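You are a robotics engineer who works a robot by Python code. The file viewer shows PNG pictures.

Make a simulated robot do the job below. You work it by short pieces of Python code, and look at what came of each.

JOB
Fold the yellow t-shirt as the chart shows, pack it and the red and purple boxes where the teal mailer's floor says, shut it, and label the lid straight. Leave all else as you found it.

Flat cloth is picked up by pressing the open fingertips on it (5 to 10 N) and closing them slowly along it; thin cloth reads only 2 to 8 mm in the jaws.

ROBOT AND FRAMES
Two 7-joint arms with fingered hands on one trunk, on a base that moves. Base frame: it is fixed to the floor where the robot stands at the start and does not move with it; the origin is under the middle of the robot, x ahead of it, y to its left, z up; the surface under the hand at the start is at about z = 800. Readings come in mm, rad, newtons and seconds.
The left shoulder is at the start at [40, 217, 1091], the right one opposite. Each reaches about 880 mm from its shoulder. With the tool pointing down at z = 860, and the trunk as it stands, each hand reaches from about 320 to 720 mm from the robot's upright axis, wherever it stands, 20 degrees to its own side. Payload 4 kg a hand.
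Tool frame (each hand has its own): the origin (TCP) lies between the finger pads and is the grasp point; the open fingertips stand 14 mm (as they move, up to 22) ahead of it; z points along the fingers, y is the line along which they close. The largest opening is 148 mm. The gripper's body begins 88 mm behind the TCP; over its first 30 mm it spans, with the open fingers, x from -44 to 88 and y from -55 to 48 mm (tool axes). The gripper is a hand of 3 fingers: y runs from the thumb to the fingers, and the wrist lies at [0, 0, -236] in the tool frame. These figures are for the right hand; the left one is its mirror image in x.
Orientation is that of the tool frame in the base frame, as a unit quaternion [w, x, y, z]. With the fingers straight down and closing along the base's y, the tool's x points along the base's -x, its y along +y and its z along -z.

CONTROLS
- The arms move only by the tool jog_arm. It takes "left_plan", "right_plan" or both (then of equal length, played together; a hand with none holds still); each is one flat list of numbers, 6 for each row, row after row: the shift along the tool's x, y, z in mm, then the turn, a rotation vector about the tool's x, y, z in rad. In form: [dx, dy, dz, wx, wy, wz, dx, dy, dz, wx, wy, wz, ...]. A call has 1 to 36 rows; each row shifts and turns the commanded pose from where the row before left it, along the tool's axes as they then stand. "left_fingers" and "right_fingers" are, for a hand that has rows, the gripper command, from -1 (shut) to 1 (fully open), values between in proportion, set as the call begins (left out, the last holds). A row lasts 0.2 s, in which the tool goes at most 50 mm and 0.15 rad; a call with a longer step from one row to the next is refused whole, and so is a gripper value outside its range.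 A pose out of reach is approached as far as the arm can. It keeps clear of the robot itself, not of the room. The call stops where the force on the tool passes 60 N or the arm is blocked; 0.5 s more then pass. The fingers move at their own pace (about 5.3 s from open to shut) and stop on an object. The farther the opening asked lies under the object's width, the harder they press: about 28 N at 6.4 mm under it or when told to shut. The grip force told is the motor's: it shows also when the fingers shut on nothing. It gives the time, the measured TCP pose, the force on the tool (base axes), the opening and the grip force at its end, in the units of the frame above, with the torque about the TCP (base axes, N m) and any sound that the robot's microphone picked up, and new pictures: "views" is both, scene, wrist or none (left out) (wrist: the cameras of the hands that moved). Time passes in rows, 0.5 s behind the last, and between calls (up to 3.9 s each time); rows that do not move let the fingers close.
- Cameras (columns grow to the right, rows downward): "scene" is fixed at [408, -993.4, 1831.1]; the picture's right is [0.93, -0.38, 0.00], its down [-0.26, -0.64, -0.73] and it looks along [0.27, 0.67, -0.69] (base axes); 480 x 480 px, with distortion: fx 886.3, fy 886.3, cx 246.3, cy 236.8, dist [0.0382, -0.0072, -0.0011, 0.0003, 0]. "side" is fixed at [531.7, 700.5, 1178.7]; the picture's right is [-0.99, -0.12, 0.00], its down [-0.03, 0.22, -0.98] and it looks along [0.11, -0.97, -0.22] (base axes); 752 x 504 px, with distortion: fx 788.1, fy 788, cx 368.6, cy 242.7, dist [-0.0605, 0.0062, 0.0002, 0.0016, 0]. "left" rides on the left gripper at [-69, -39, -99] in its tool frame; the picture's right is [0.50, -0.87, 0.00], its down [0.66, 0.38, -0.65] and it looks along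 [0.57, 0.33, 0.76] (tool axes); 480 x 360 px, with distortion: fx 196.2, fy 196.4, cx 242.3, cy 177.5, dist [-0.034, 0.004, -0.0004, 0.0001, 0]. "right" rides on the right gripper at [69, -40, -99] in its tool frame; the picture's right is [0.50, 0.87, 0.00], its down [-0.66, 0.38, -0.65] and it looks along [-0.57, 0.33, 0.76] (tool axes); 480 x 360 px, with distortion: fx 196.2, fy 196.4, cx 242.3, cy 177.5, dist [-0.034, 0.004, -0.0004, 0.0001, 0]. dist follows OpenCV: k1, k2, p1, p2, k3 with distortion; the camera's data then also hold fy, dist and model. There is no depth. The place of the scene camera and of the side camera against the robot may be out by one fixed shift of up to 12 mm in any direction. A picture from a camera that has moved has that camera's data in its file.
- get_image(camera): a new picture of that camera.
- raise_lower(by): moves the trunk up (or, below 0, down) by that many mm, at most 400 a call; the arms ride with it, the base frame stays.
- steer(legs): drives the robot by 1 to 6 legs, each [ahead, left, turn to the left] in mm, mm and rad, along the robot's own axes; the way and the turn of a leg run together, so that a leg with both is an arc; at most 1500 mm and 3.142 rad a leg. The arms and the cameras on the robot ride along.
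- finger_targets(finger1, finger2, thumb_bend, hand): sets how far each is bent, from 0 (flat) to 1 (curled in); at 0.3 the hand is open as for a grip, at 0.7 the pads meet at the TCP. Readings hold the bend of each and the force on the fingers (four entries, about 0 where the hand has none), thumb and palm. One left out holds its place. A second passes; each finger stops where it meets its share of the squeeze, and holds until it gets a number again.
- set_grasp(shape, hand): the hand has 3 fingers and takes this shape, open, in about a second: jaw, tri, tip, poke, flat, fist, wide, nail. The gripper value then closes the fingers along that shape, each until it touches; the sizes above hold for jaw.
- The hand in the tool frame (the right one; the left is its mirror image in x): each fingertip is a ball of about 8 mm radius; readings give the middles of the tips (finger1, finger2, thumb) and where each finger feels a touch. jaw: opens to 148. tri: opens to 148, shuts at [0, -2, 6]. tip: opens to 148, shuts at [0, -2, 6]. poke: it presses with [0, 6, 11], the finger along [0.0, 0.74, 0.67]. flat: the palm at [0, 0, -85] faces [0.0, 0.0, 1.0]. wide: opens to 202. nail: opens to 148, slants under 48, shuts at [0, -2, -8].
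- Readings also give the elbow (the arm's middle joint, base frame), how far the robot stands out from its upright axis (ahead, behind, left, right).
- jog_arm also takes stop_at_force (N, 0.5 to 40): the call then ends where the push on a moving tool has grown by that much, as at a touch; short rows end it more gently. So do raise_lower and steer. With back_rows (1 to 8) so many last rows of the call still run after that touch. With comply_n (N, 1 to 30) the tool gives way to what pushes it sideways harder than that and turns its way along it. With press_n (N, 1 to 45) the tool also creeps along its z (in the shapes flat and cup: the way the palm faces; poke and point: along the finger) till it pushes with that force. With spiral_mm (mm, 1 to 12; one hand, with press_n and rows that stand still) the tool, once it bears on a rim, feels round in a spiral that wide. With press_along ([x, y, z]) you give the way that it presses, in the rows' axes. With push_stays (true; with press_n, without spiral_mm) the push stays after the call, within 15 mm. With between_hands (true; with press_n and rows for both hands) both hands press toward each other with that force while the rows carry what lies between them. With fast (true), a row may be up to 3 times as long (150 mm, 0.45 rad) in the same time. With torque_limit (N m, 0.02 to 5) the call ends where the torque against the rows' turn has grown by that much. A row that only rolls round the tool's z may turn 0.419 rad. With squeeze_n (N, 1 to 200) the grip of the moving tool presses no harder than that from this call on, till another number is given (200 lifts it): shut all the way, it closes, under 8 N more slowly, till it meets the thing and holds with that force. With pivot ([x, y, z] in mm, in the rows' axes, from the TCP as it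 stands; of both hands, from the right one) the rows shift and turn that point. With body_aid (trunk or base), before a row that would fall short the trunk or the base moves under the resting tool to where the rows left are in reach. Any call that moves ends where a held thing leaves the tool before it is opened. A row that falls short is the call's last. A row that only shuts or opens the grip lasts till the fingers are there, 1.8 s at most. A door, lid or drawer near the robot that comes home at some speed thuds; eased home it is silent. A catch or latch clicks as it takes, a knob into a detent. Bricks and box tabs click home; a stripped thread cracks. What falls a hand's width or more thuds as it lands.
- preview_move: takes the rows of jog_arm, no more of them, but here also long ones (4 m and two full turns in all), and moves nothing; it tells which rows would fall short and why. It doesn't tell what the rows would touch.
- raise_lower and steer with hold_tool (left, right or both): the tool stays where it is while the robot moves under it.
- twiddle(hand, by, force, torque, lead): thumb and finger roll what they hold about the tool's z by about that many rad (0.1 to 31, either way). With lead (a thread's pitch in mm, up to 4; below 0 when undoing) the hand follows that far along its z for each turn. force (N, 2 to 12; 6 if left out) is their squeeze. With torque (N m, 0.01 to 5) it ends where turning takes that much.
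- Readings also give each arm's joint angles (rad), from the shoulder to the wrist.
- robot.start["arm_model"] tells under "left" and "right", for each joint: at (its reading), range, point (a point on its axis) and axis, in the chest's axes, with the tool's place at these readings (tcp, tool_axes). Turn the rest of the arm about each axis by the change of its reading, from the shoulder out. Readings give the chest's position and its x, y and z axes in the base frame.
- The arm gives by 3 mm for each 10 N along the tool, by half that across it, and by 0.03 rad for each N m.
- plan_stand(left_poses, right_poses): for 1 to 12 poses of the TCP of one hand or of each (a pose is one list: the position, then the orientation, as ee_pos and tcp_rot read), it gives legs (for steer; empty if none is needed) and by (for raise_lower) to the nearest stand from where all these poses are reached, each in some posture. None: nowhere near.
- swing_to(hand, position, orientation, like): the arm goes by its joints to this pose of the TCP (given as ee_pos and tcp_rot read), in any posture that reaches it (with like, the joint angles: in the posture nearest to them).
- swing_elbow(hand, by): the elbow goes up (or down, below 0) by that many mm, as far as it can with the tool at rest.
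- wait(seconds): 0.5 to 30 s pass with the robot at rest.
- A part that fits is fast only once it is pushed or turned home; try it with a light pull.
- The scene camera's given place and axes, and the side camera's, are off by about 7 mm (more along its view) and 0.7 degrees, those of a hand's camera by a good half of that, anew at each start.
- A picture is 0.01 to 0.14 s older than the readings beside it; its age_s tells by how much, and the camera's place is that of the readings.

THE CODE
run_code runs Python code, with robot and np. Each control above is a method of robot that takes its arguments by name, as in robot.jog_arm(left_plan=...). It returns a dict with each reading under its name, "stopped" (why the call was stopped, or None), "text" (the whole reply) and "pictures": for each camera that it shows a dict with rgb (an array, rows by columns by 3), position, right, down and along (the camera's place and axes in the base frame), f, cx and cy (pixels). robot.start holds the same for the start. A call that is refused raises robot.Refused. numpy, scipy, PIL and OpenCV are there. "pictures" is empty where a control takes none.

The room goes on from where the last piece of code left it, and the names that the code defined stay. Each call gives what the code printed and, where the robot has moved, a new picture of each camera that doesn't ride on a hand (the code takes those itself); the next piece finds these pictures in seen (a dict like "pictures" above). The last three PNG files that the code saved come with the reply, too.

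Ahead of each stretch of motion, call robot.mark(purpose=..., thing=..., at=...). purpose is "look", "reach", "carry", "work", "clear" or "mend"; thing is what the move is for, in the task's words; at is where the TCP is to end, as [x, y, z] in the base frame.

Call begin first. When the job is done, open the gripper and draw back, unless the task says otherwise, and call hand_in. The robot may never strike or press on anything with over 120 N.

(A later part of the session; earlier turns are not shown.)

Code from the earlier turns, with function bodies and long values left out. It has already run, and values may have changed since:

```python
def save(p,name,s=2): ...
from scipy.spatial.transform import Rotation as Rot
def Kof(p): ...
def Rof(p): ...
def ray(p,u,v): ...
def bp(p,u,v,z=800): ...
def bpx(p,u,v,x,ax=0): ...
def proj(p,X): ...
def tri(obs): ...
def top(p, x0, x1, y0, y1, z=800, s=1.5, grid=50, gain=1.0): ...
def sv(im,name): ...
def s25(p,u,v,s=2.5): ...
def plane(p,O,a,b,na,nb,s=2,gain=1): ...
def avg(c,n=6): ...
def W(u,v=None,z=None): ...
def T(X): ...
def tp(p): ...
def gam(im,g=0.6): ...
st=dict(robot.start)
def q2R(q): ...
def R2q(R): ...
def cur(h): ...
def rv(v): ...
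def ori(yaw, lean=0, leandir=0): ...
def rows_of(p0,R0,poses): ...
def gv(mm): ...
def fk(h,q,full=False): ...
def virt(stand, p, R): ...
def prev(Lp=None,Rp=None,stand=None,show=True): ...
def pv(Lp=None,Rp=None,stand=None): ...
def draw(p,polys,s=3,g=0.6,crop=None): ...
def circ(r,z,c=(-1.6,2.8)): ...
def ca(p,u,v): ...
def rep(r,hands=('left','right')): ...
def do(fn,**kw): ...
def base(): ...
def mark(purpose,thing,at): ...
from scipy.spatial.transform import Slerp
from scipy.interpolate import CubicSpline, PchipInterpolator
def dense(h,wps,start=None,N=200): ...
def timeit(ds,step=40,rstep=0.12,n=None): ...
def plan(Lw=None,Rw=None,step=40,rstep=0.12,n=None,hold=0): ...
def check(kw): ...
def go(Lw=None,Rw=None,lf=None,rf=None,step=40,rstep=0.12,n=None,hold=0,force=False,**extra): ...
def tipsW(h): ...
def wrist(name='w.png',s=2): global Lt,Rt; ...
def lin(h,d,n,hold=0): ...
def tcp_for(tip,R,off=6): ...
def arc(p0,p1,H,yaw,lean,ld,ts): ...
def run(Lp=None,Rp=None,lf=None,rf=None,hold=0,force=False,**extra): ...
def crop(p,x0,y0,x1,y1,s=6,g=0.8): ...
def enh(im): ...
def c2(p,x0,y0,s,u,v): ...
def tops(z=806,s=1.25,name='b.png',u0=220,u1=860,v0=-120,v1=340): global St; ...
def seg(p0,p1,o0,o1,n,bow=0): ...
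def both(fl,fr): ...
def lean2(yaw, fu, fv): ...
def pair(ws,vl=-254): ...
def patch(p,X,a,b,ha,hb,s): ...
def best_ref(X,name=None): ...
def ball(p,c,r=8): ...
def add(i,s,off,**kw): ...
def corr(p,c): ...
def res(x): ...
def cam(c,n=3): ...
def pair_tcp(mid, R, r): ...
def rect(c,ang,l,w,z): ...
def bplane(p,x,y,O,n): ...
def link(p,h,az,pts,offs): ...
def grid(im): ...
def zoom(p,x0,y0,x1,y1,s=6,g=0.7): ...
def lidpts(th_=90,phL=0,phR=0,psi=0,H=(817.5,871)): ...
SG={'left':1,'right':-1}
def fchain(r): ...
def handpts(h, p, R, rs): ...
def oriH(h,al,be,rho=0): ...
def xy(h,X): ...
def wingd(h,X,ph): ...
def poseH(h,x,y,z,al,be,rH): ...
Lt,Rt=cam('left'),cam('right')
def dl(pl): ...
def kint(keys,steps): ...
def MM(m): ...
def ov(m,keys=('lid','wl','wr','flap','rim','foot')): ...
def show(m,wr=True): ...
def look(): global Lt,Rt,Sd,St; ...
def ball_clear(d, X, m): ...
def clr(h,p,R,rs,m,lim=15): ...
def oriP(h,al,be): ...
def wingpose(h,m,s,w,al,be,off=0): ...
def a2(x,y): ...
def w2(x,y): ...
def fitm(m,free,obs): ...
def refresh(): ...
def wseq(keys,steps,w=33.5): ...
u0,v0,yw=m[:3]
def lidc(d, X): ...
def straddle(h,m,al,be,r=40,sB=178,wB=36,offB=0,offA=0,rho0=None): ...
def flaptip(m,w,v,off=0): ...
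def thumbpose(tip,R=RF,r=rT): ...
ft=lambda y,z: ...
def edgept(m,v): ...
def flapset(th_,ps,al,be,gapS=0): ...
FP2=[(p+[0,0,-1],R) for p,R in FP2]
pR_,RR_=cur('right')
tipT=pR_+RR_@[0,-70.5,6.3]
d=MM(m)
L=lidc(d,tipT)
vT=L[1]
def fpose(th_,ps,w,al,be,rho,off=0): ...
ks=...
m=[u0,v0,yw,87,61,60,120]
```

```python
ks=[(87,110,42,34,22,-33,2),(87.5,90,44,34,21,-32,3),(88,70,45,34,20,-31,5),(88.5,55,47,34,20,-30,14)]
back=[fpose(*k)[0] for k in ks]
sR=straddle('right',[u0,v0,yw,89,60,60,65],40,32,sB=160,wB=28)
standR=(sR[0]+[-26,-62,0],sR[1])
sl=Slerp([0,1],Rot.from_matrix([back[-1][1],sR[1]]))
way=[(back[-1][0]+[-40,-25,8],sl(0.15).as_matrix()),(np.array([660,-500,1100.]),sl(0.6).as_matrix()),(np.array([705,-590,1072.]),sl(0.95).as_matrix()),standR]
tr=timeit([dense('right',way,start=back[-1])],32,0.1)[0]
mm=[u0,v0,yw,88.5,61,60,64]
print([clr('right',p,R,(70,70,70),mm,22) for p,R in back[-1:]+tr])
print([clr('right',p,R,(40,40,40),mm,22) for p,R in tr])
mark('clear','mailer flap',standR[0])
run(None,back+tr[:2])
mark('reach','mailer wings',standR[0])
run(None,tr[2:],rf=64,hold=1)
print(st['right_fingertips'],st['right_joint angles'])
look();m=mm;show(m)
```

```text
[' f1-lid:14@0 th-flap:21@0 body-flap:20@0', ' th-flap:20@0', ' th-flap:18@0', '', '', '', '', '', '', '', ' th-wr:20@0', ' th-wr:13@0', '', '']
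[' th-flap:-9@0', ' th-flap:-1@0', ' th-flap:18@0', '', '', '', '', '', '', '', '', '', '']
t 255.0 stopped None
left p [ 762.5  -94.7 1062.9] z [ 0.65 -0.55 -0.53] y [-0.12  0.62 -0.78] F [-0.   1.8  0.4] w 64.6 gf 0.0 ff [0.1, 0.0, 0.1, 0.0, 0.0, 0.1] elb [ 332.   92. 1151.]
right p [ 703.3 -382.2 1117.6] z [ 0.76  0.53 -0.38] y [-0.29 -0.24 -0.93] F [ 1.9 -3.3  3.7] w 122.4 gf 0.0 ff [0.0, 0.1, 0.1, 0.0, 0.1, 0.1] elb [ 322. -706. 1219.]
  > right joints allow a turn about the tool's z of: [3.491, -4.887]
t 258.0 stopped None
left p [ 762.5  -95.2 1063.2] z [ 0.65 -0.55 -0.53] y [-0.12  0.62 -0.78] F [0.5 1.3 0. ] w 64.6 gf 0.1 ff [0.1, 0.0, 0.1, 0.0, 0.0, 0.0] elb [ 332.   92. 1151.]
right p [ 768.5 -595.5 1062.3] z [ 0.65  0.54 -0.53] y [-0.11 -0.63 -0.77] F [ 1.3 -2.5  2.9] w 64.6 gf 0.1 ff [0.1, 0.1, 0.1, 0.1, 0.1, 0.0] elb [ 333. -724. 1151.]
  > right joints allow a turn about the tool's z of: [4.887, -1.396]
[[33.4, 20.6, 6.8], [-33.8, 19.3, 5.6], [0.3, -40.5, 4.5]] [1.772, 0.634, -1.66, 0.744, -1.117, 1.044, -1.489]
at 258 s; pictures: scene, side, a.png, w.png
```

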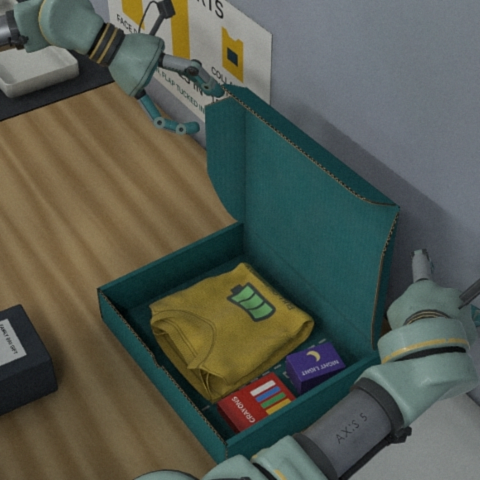

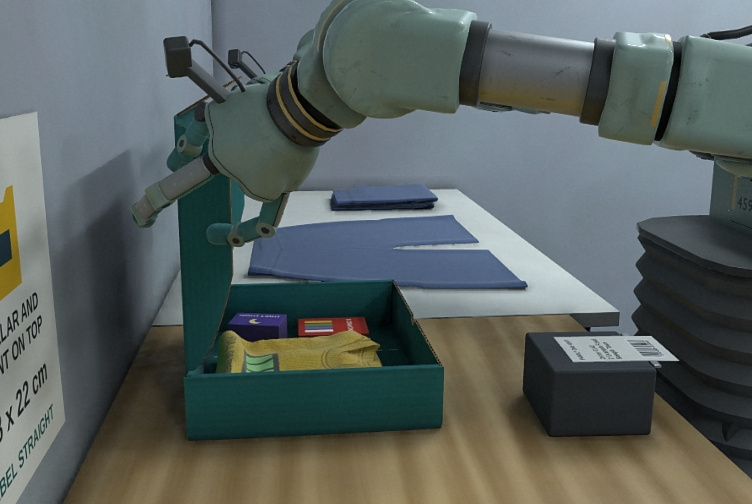

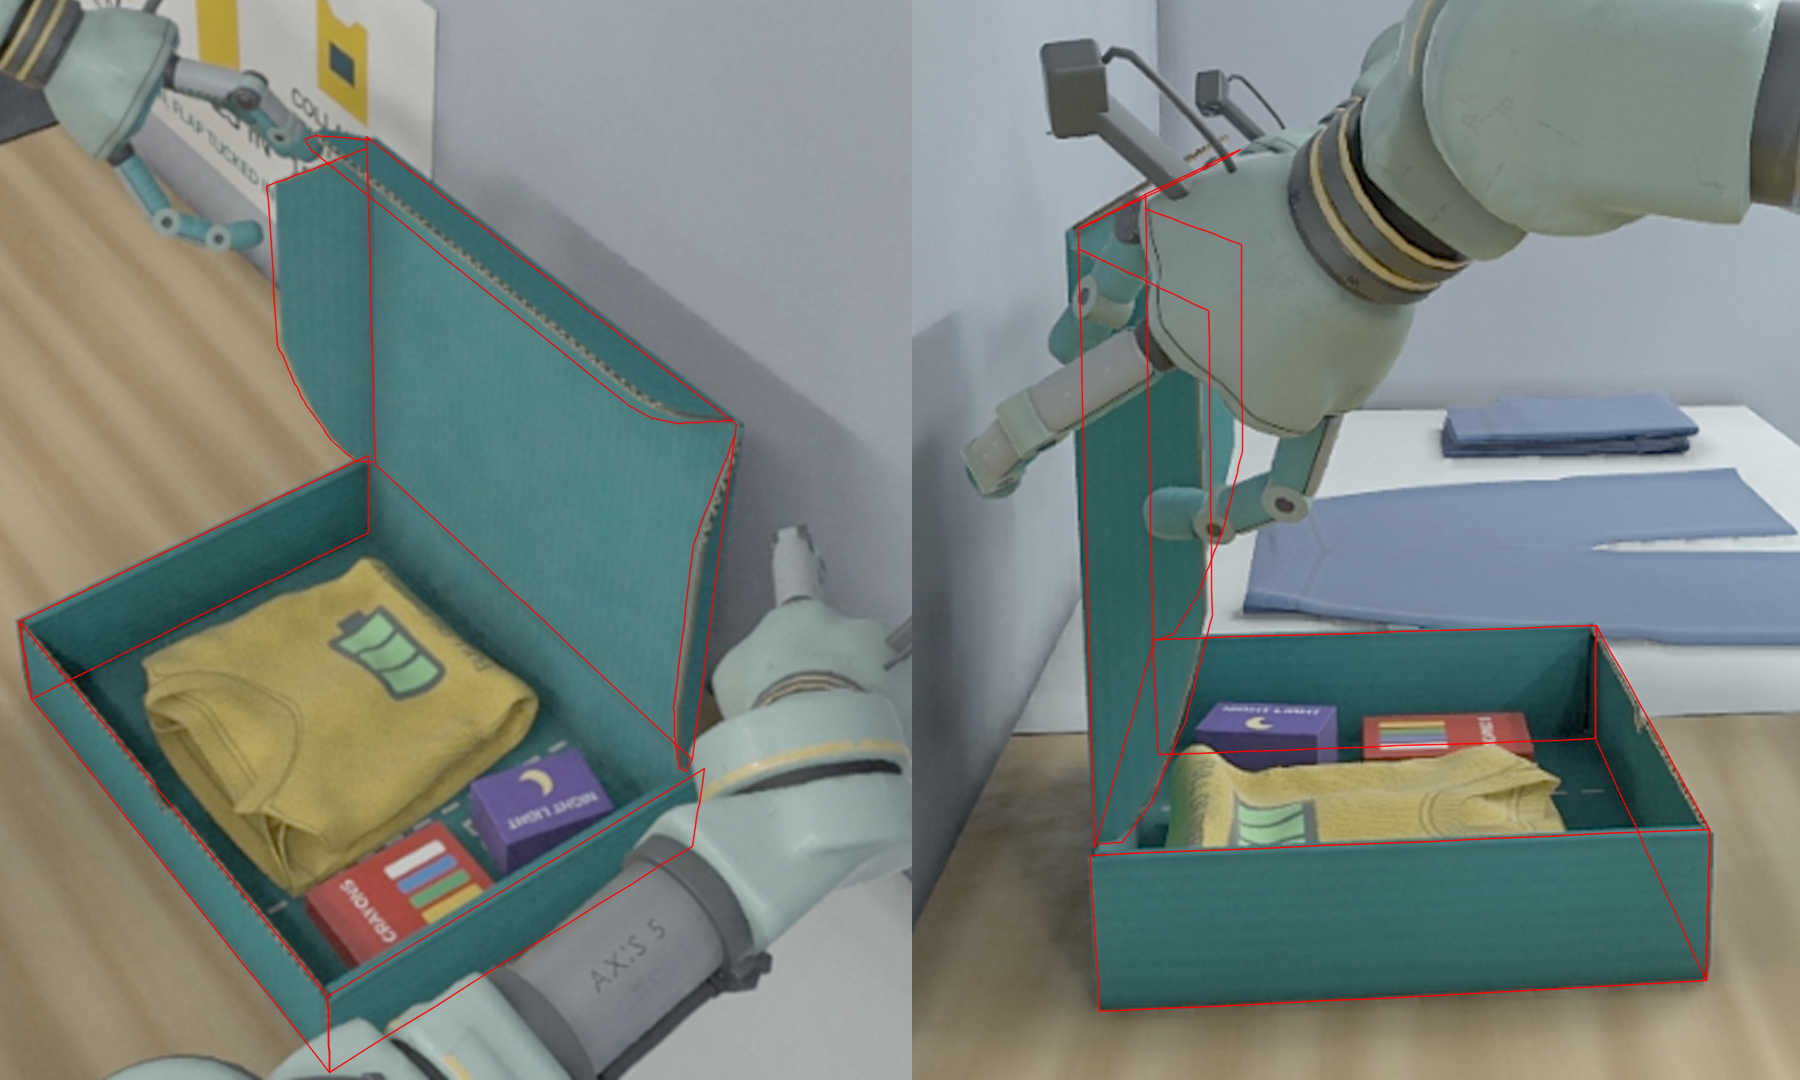

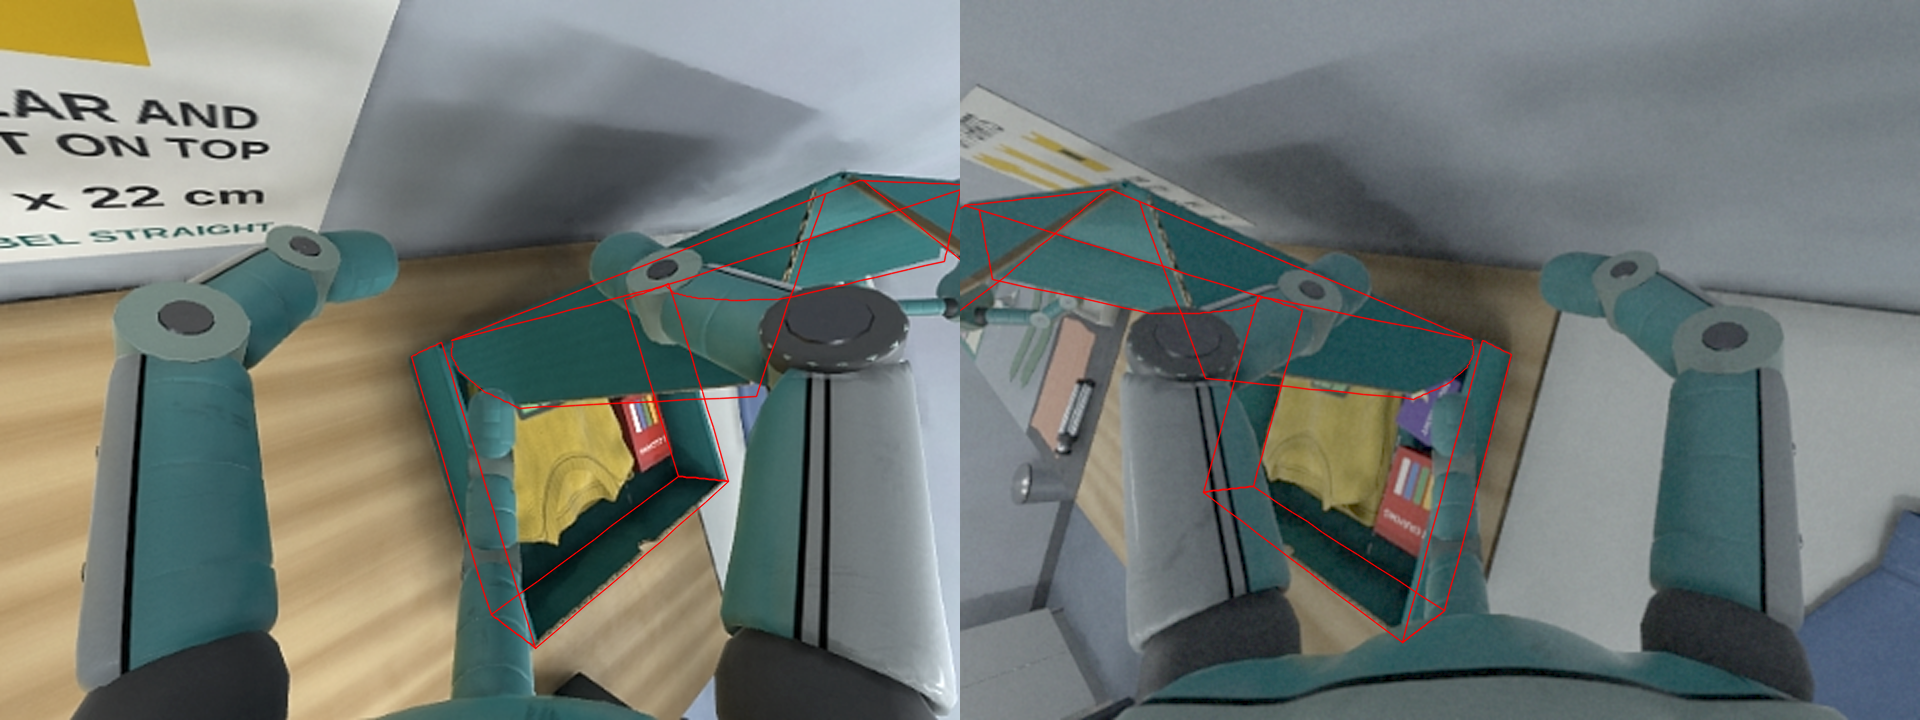

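```python
keysS=[(89.4,60,40,32,166),(88,80,41,32,165),(85,98,44,33,164),(78,101,51,34,162),(70,101,56,36,160),(62,101,60,41,158),(54,101,60,42,157),(40,98,58,38,156),(26,95,55,33,156)]
def spose(h,k,u=None,wB=28,offA=1,offB=0):
    mm=[u0 if u is None else u,v0,yw,k[0],k[1],k[1],63];p,R,rho=straddle(h,mm,k[2],k[3],sB=k[4],wB=wB,offA=offA,offB=offB);return (p,R),rho,mm
for h in ('right',):
  for k in keysS:
    (p,R),rho,mm=spose(h,k);hp=handpts(h,p,R,(40,40,40));L=[lidc(MM(mm),x[0]) for x in hp[:3]]
    X=hp[2][:21];LL=lidc(MM(mm),X);x=SG[h]*LL[:,1]-158;y=LL[:,2];dd=np.hypot(np.maximum(x,0),np.minimum(y,0))-X[:,3];i=dd.argmin();n=np.array([max(x[i],0),min(y[i],0)]);n/=np.linalg.norm(n)
    print(k[:2],round(rho),p.round(),'wd',np.linalg.norm(p-236*R[:,2]-[25,-319+217*SG[h],1090]).round(),[np.round([l[0],SG[h]*l[1]-158,l[2]]).tolist() for l in L],'nA',n.round(2),'sA',LL[i,0].round(),clr(h,p,R,(40,40,40),mm,10))
pv([spose('left',k)[0] for k in keysS],[spose('right',k)[0] for k in keysS])
```

```text
(89.4, 60) -6 [ 796. -533. 1068.] wd 638.0 [[189.0, 64.0, -32.0], [166.0, 23.0, 19.0], [224.0, 7.0, -15.0]] nA [ 0.95 -0.32] sA 240.0  f2-wr:-4@14 th-lid:1@9 th-wr:-0@13
(88, 80) -14 [ 786. -530. 1063.] wd 630.0 [[179.0, 61.0, -25.0], [165.0, 15.0, 26.0], [221.0, 6.0, -14.0]] nA [ 0.89 -0.45] sA 235.0  f2-wr:-0@0 th-lid:1@8 th-wr:1@8
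(85, 98) -21 [ 776. -523. 1057.] wd 628.0 [[169.0, 53.0, -22.0], [164.0, 7.0, 29.0], [214.0, 1.0, -18.0]] nA [ 0.8  -0.61] sA 236.0  f2-wr:-0@0 th-lid:1@11 th-wr:1@11
(78, 101) -19 [ 758. -517. 1049.] wd 631.0 [[161.0, 44.0, -28.0], [162.0, 5.0, 30.0], [207.0, -8.0, -22.0]] nA [ 0.66 -0.75] sA 244.0  f2-wr:-0@0 th-lid:1@16 th-wr:1@16 th-flap:7@20
(70, 101) -11 [ 738. -511. 1040.] wd 627.0 [[156.0, 33.0, -34.0], [160.0, 5.0, 30.0], [200.0, -19.0, -21.0]] nA [ 0.25 -0.97] sA 250.0  f2-wr:-0@0 th-lid:1@21 th-wr:1@21 th-flap:6@21
(62, 101) 2 [ 717. -500. 1028.] wd 621.0 [[153.0, 16.0, -39.0], [158.0, 5.0, 30.0], [194.0, -35.0, -14.0]] nA [ 0. -1.] sA 246.0  f2-wr:0@0 th-lid:-1@24 th-wr:-1@23 th-flap:2@23
(54, 101) 10 [ 698. -497. 1013.] wd 601.0 [[148.0, 8.0, -39.0], [157.0, 5.0, 30.0], [190.0, -40.0, -12.0]] nA [ 0. -1.] sA 190.0  f2-wr:0@0 th-lid:1@0 th-wr:4@24 th-flap:6@25
(40, 98) 20 [ 669. -497.  984.] wd 560.0 [[140.0, 4.0, -38.0], [156.0, 7.0, 29.0], [187.0, -40.0, -12.0]] nA [ 0. -1.] sA 187.0  f2-wr:0@0 th-lid:1@0
(26, 95) 31 [ 648. -497.  951.] wd 524.0 [[136.0, 2.0, -37.0], [156.0, 8.0, 29.0], [186.0, -39.0, -12.0]] nA [ 0. -1.] sA 186.0  f2-wr:0@0 th-lid:1@0
['every row is in reach']
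at 258 s; pictures: scene, side
```

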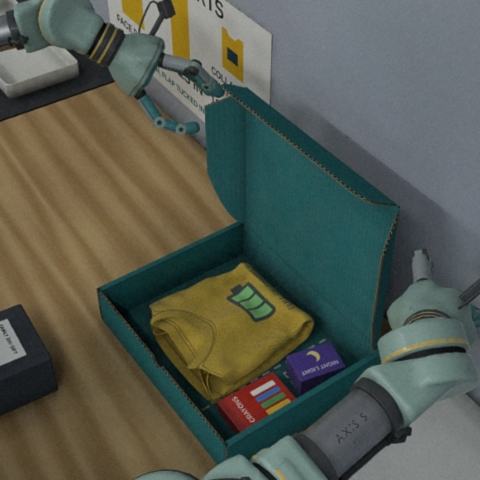

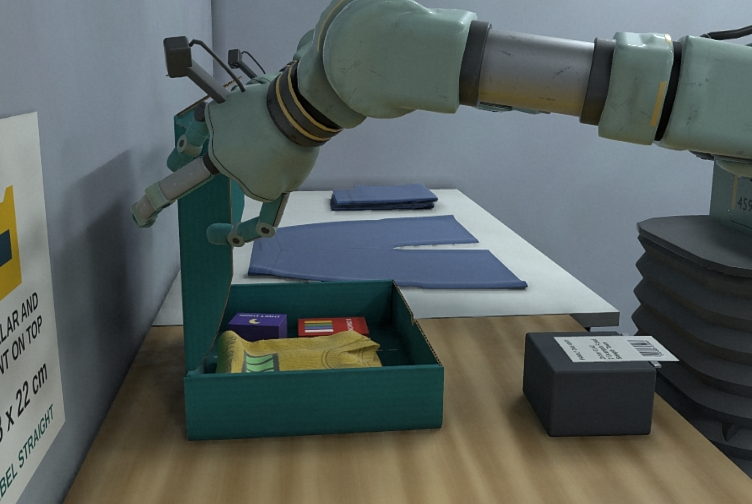

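```python
keysB=[k+(o,) for k,o in zip(keysS,[0,-1.5,-3,-3,-3,-3,-3,-2,-1])]
fS=PchipInterpolator(np.arange(len(keysB)),np.array(keysB,float))
def sp(h,t,u=None):
    k=fS(t);return spose(h,k[:5],u=u,offB=k[5])[0]
ts=[0,0.5,1,1.5,2,2.5,3,3.6]
PP={}
for h in SG:
    p0,R0=cur(h);p1,R1=sp(h,0);V=np.array([0,SG[h],0.])
    ap=[(p0*0.7+p1*0.3+[5,0,0],R1),(p0*0.3+p1*0.7+[5,0,0],R1)]
    print([clr(h,p,R,(40,40,40),[u0,v0,yw,89.4,60,60,63],15) for p,R in ap])
    PP[h]=ap+[sp(h,t) for t in ts]
mark('work','mailer wings and lid',PP['left'][-1][0])
run(PP['left'],PP['right'],stop_at_force=12,hold=2)
print(fS(3.6),T(st['left_mean force']),T(st['right_mean force']),st['left_fingertips'],st['right_fingertips'])
look();m=[u0,v0,yw,73,100,100,63];show(m)
```

```text
['', ' f2-wl:11@11 th-wl:14@13']
['', ' f2-wr:12@10 th-wr:14@13']
t 264.2 stopped None
left p [ 737.8 -173.  1043.9] z [ 0.48 -0.66 -0.58] y [-0.13  0.6  -0.79] F [1.3 6.8 1.5] w 53.9 gf 2.6 ff [0.0, 4.2, 0.0, 0.0, 1.4, 0.1] elb [ 352.   58. 1145.]
right p [ 746.5 -513.4 1043.2] z [ 0.48  0.66 -0.58] y [-0.13 -0.6  -0.79] F [ 2.5 -6.1  3.1] w 53.9 gf 2.6 ff [0.1, 3.7, 0.0, 0.1, 0.9, 0.0] elb [ 351. -692. 1146.]
  > left_mean force: [-0.19, 6.21, 1.43]
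  > left_touch: [-, [23.6, 12.5, 12.0], [9.1, -61.6, -41.7]]
  > right_mean force: [3.68, -5.34, 3.16]
  > right_touch: [-, [-26.1, 13.7, 13.1], [-9.8, -62.5, -42.4]]
  > left joints allow a turn about the tool's z of: [1.745, -4.712]
  > right joints allow a turn about the tool's z of: [4.887, -1.396]
[ 73.2512     101.          54.16        35.01257143 160.8
  -3.        ] [1.10528356 6.11379982 1.43      ] [ 2.48933474 -5.98842321  3.16      ] [[-26.4, 14.4, 4.2], [22.8, 15.7, 3.0], [-0.2, -32.5, 4.8]] [[26.3, 15.3, 3.6], [-24.6, 18.1, 4.1], [-0.2, -33.0, 5.3]]
at 264 s; pictures: scene, side, a.png, w.png
```

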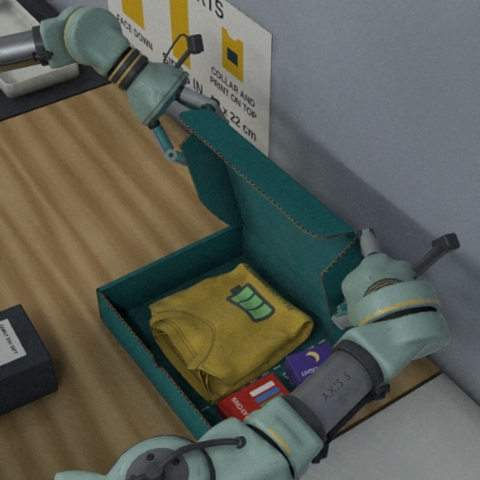

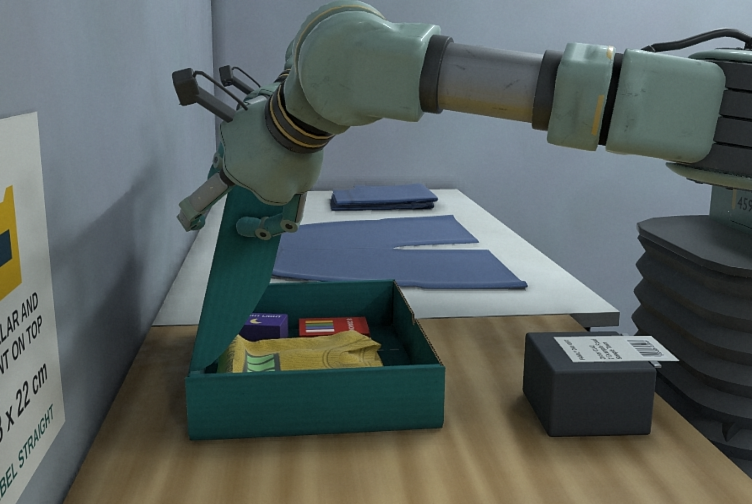

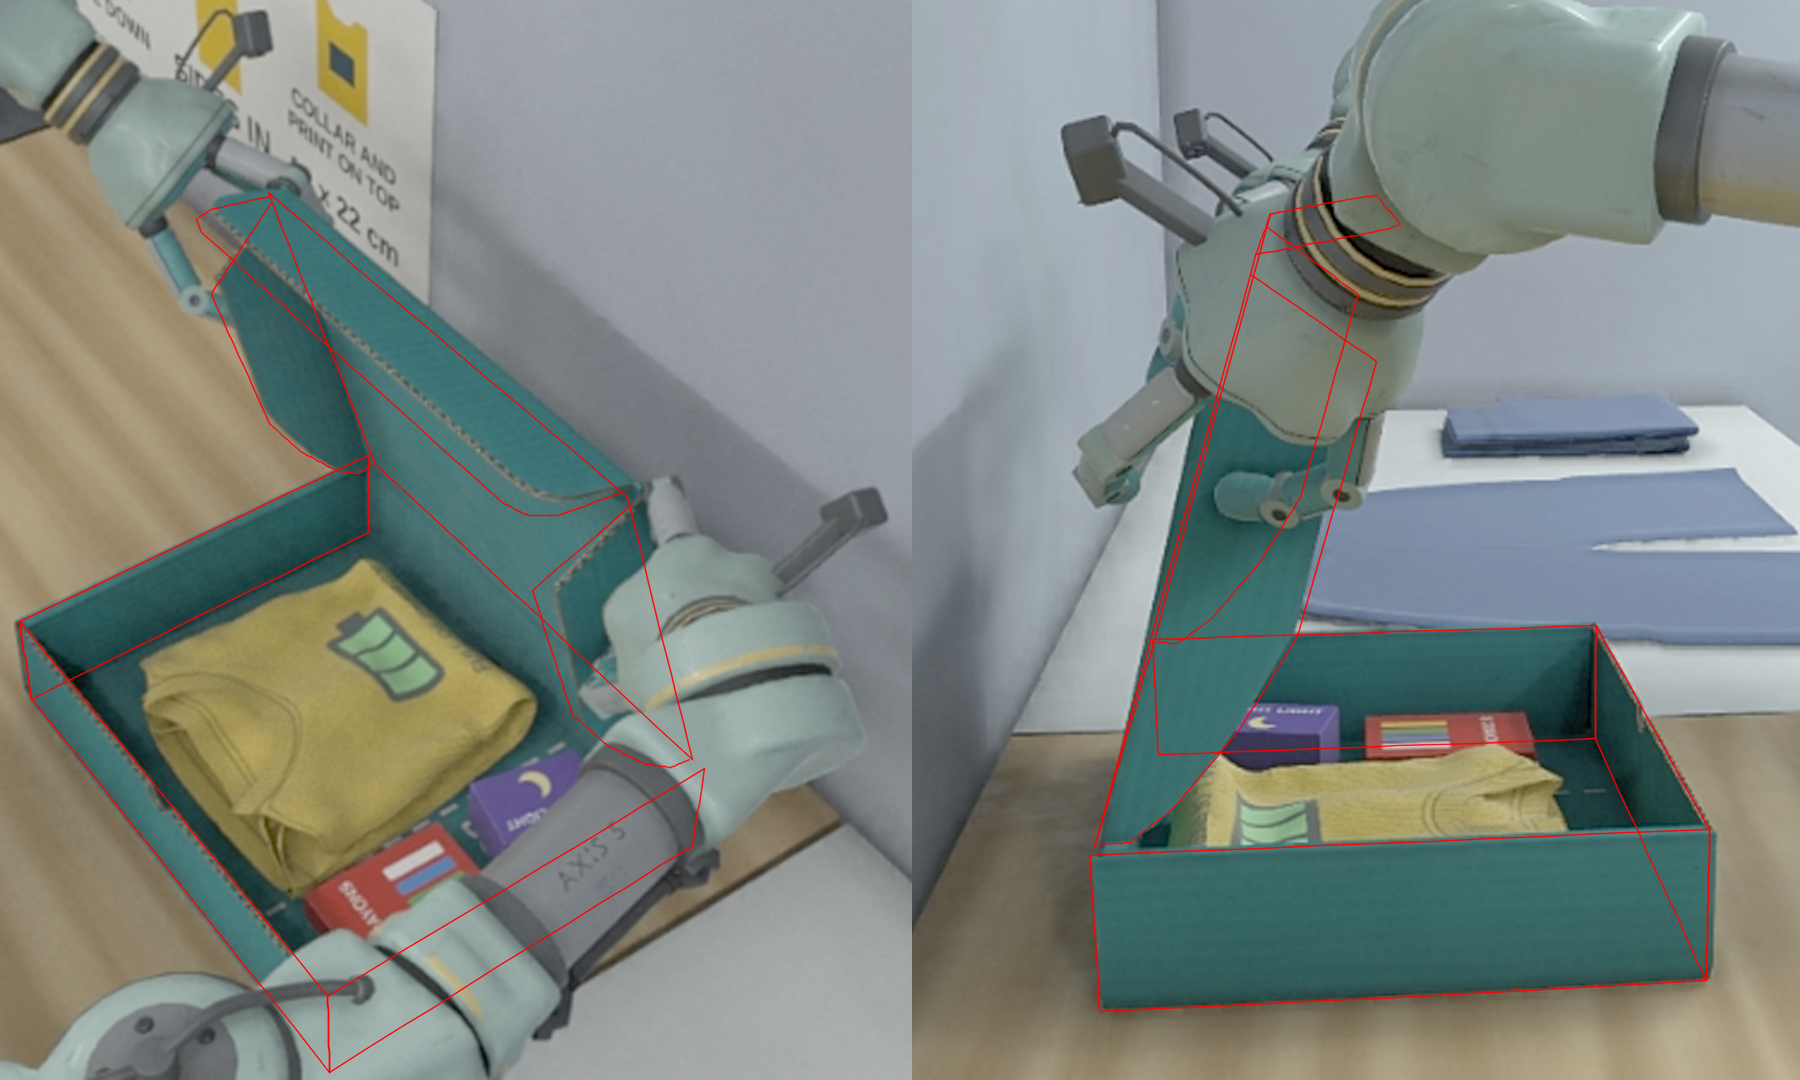

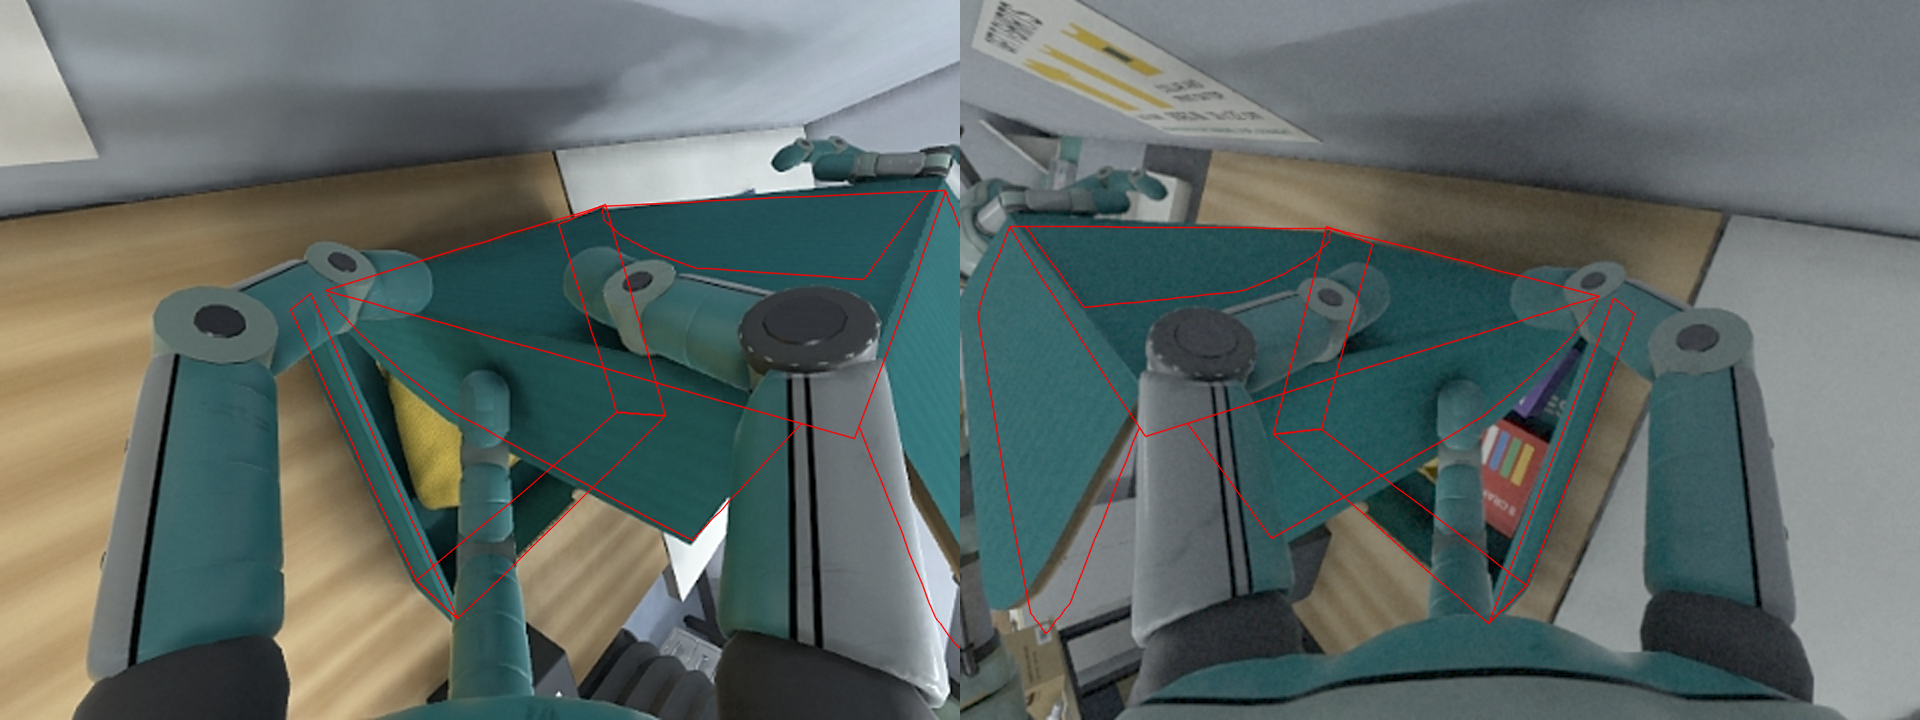

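```python
obs=[(('wl',5),a2(216,286)),(('wr',5),a2(553,586)),(('wl',5),w2(693,543)),(('wr',5),w2(1277,539)),(('lid',1),a2(276,190)),(('lid',2),a2(640,485)),(('rim',1),a2(19,622)),(('rim',1),a2(1713,830)),(('rim',1),w2(456,620)),(('rim',2),w2(1491,622))]
m=fitm(m,[0,1,2,3,4,5],obs)
for h in SG:
    L=lidc(MM(m),tipsW(h));print(h,np.c_[L[:,0],SG[h]*L[:,1]-158,L[:,2]].round(1))
sv(np.hstack([zoom(Lt,130,120,250,240,s=7,g=0.6),zoom(Rt,240,120,360,240,s=7,g=0.5)]),'b.png')
```

```text
[787.2, -339.4, 2.1, 74.5, 97.4, 92.6, 63] [-1.5 -1.2 -0.9  1.5  0.4 -1.4  0.3 -0.7 -0.8 -2.7 -0.4  0.4 -0.7  0.2
 -0.8 -1.   2.  -1.4 -1.2 -0.3]
left [[163.2  27.1 -24.9]
 [165.1   7.9  20.4]
 [198.3 -12.6 -16.1]]
right [[163.6  33.9 -19.3]
 [163.   10.6  26.1]
 [198.3  -8.6 -13.8]]
at 264 s; pictures: b.png
```

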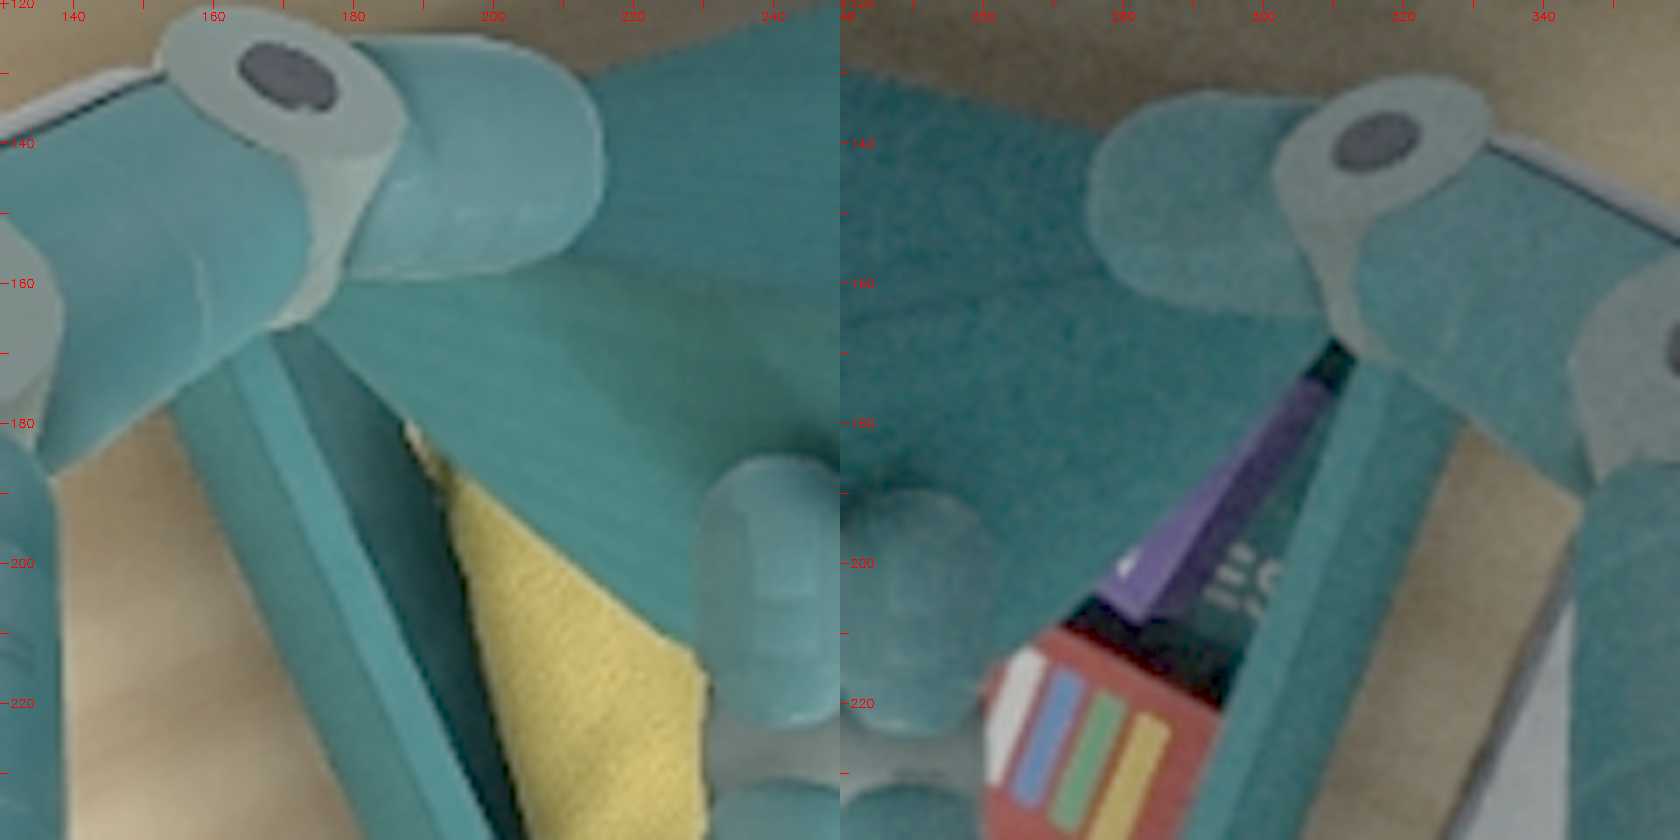

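```python
u0,v0,yw=786.3,-340,1.9
def spose(h,k,u=None,wB=25,offA=1,offB=0,r=32.5):
    mm=[u0 if u is None else u,v0,yw,k[0],k[1],k[1],58];p,R,rho=straddle(h,mm,k[2],k[3],r=r,sB=k[4],wB=wB,offA=offA,offB=offB);return (p,R),rho,mm
keysB=[(74.5,97,54,35,164,0),(68,99,56,37,163,-1),(60,100,59,40,162,-1),(50,99,59,41,161,-1),(38,97,57,38,160,-1),(26,95,55,33,160,0)]
fS=PchipInterpolator(np.arange(len(keysB)),np.array(keysB,float))
for h in SG:
    p,R=sp(h,0);p0,R0=cur(h);print(h,(p-p0).round(1),np.degrees(Rot.from_matrix(R0.T@R).as_rotvec()).round(1))
for t in range(6):
    k=fS(t);(p,R),rho,mm=spose('right',k[:5],offB=k[5]);hp=handpts('right',p,R,(32.5,)*3);L=[lidc(MM(mm),x[0]) for x in hp[:3]]
    print(k[:2],round(rho),p.round(),[np.round([l[0],-l[1]-158,l[2]]).tolist() for l in L],clr('right',p,R,(32.5,)*3,mm,10))
```

```text
left [-1.8  4.6 -0.3] [ 0.2 -0.1 -2.9]
right [ 0.3 -2.5  0.6] [0.2 0.2 2.3]
[74.5 97. ] -18 [ 747. -516. 1044.] [[161.0, 36.0, -22.0], [164.0, 8.0, 26.0], [198.0, -6.0, -17.0]]  f2-wr:-0@0 th-lid:1@15 th-wr:1@15 th-flap:9@20
[68. 99.] -12 [ 730. -510. 1036.] [[158.0, 28.0, -25.0], [163.0, 6.0, 26.0], [193.0, -14.0, -17.0]]  f2-wr:-1@0 th-lid:1@20 th-wr:1@20 th-flap:7@21
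[ 60. 100.] 1 [ 709. -503. 1024.] [[156.0, 16.0, -29.0], [162.0, 5.0, 26.0], [190.0, -25.0, -12.0]]  f2-wr:-1@0 th-lid:-1@23 th-wr:-1@23 th-flap:3@23
[50. 99.] 7 [ 687. -501. 1004.] [[148.0, 12.0, -28.0], [161.0, 6.0, 26.0], [184.0, -29.0, -12.0]]  f2-wr:-1@0 th-lid:1@0 th-wr:9@23
[38. 97.] 16 [ 665. -501.  978.] [[143.0, 9.0, -28.0], [160.0, 7.0, 26.0], [181.0, -29.0, -12.0]]  f2-wr:-1@0 th-lid:1@0
[26. 95.] 25 [ 646. -503.  949.] [[140.0, 8.0, -27.0], [160.0, 9.0, 26.0], [181.0, -28.0, -12.0]]  f2-wr:0@0 th-lid:1@0
at 264 s; pictures: none, as the robot has not moved
```

```python
OFF={h:np.array([0,(cur(h)[0]-sp(h,0)[0])[1],0]) for h in SG}
def spo(h,t): p,R=sp(h,t);return p+OFF[h],R
ts=[0.4,0.8,1.2,1.6,2,2.5,3]
mark('work','mailer lid',spo('left',5)[0])
run([spo('left',t) for t in ts],[spo('right',t) for t in ts],stop_at_force=10,hold=2)
print(T(st['left_mean force']),T(st['right_mean force']),st['left_fingertips'],st['right_fingertips'])
look();m=[u0,v0,yw,50,95,95,58];show(m)
```

```text
t 268.4 stopped None
left p [ 676.5 -192.4 1003.5] z [ 0.39 -0.65 -0.65] y [ 0.21  0.75 -0.62] F [0.2 3.5 2.1] w 65.0 gf 0.0 ff [0.1, 2.4, 0.0, 0.0, 1.4, 0.0] elb [ 335.   92. 1138.]
right p [ 686.3 -497.5 1004.3] z [ 0.39  0.65 -0.65] y [ 0.25 -0.76 -0.6 ] F [ 2.1 -4.1  3.6] w 64.6 gf 0.0 ff [0.2, 2.4, 0.0, 0.0, 0.8, 0.0] elb [ 324. -738. 1144.]
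  > left_mean force: [-0.29, 3.98, 2.67]
  > left_touch: [-, [37.1, 16.2, 15.0], [6.3, -38.4, 5.8]]
  > right_mean force: [2.41, -3.89, 3.06]
  > right_touch: [-, [-36.3, 15.1, 15.0], [-6.7, -39.0, 5.9]]
  > left joints allow a turn about the tool's z of: [1.571, -5.061]
  > right joints allow a turn about the tool's z of: [5.236, -1.222]
[0.54382573 3.95332184 2.67      ] [ 1.54855924 -4.30606134  3.06      ] [[-35.0, 20.9, 5.8], [35.2, 19.1, 5.2], [-0.6, -40.3, 5.4]] [[35.3, 20.2, 4.8], [-33.4, 18.5, 5.3], [0.3, -40.2, 6.4]]
at 268 s; pictures: scene, side, a.png, w.png
```

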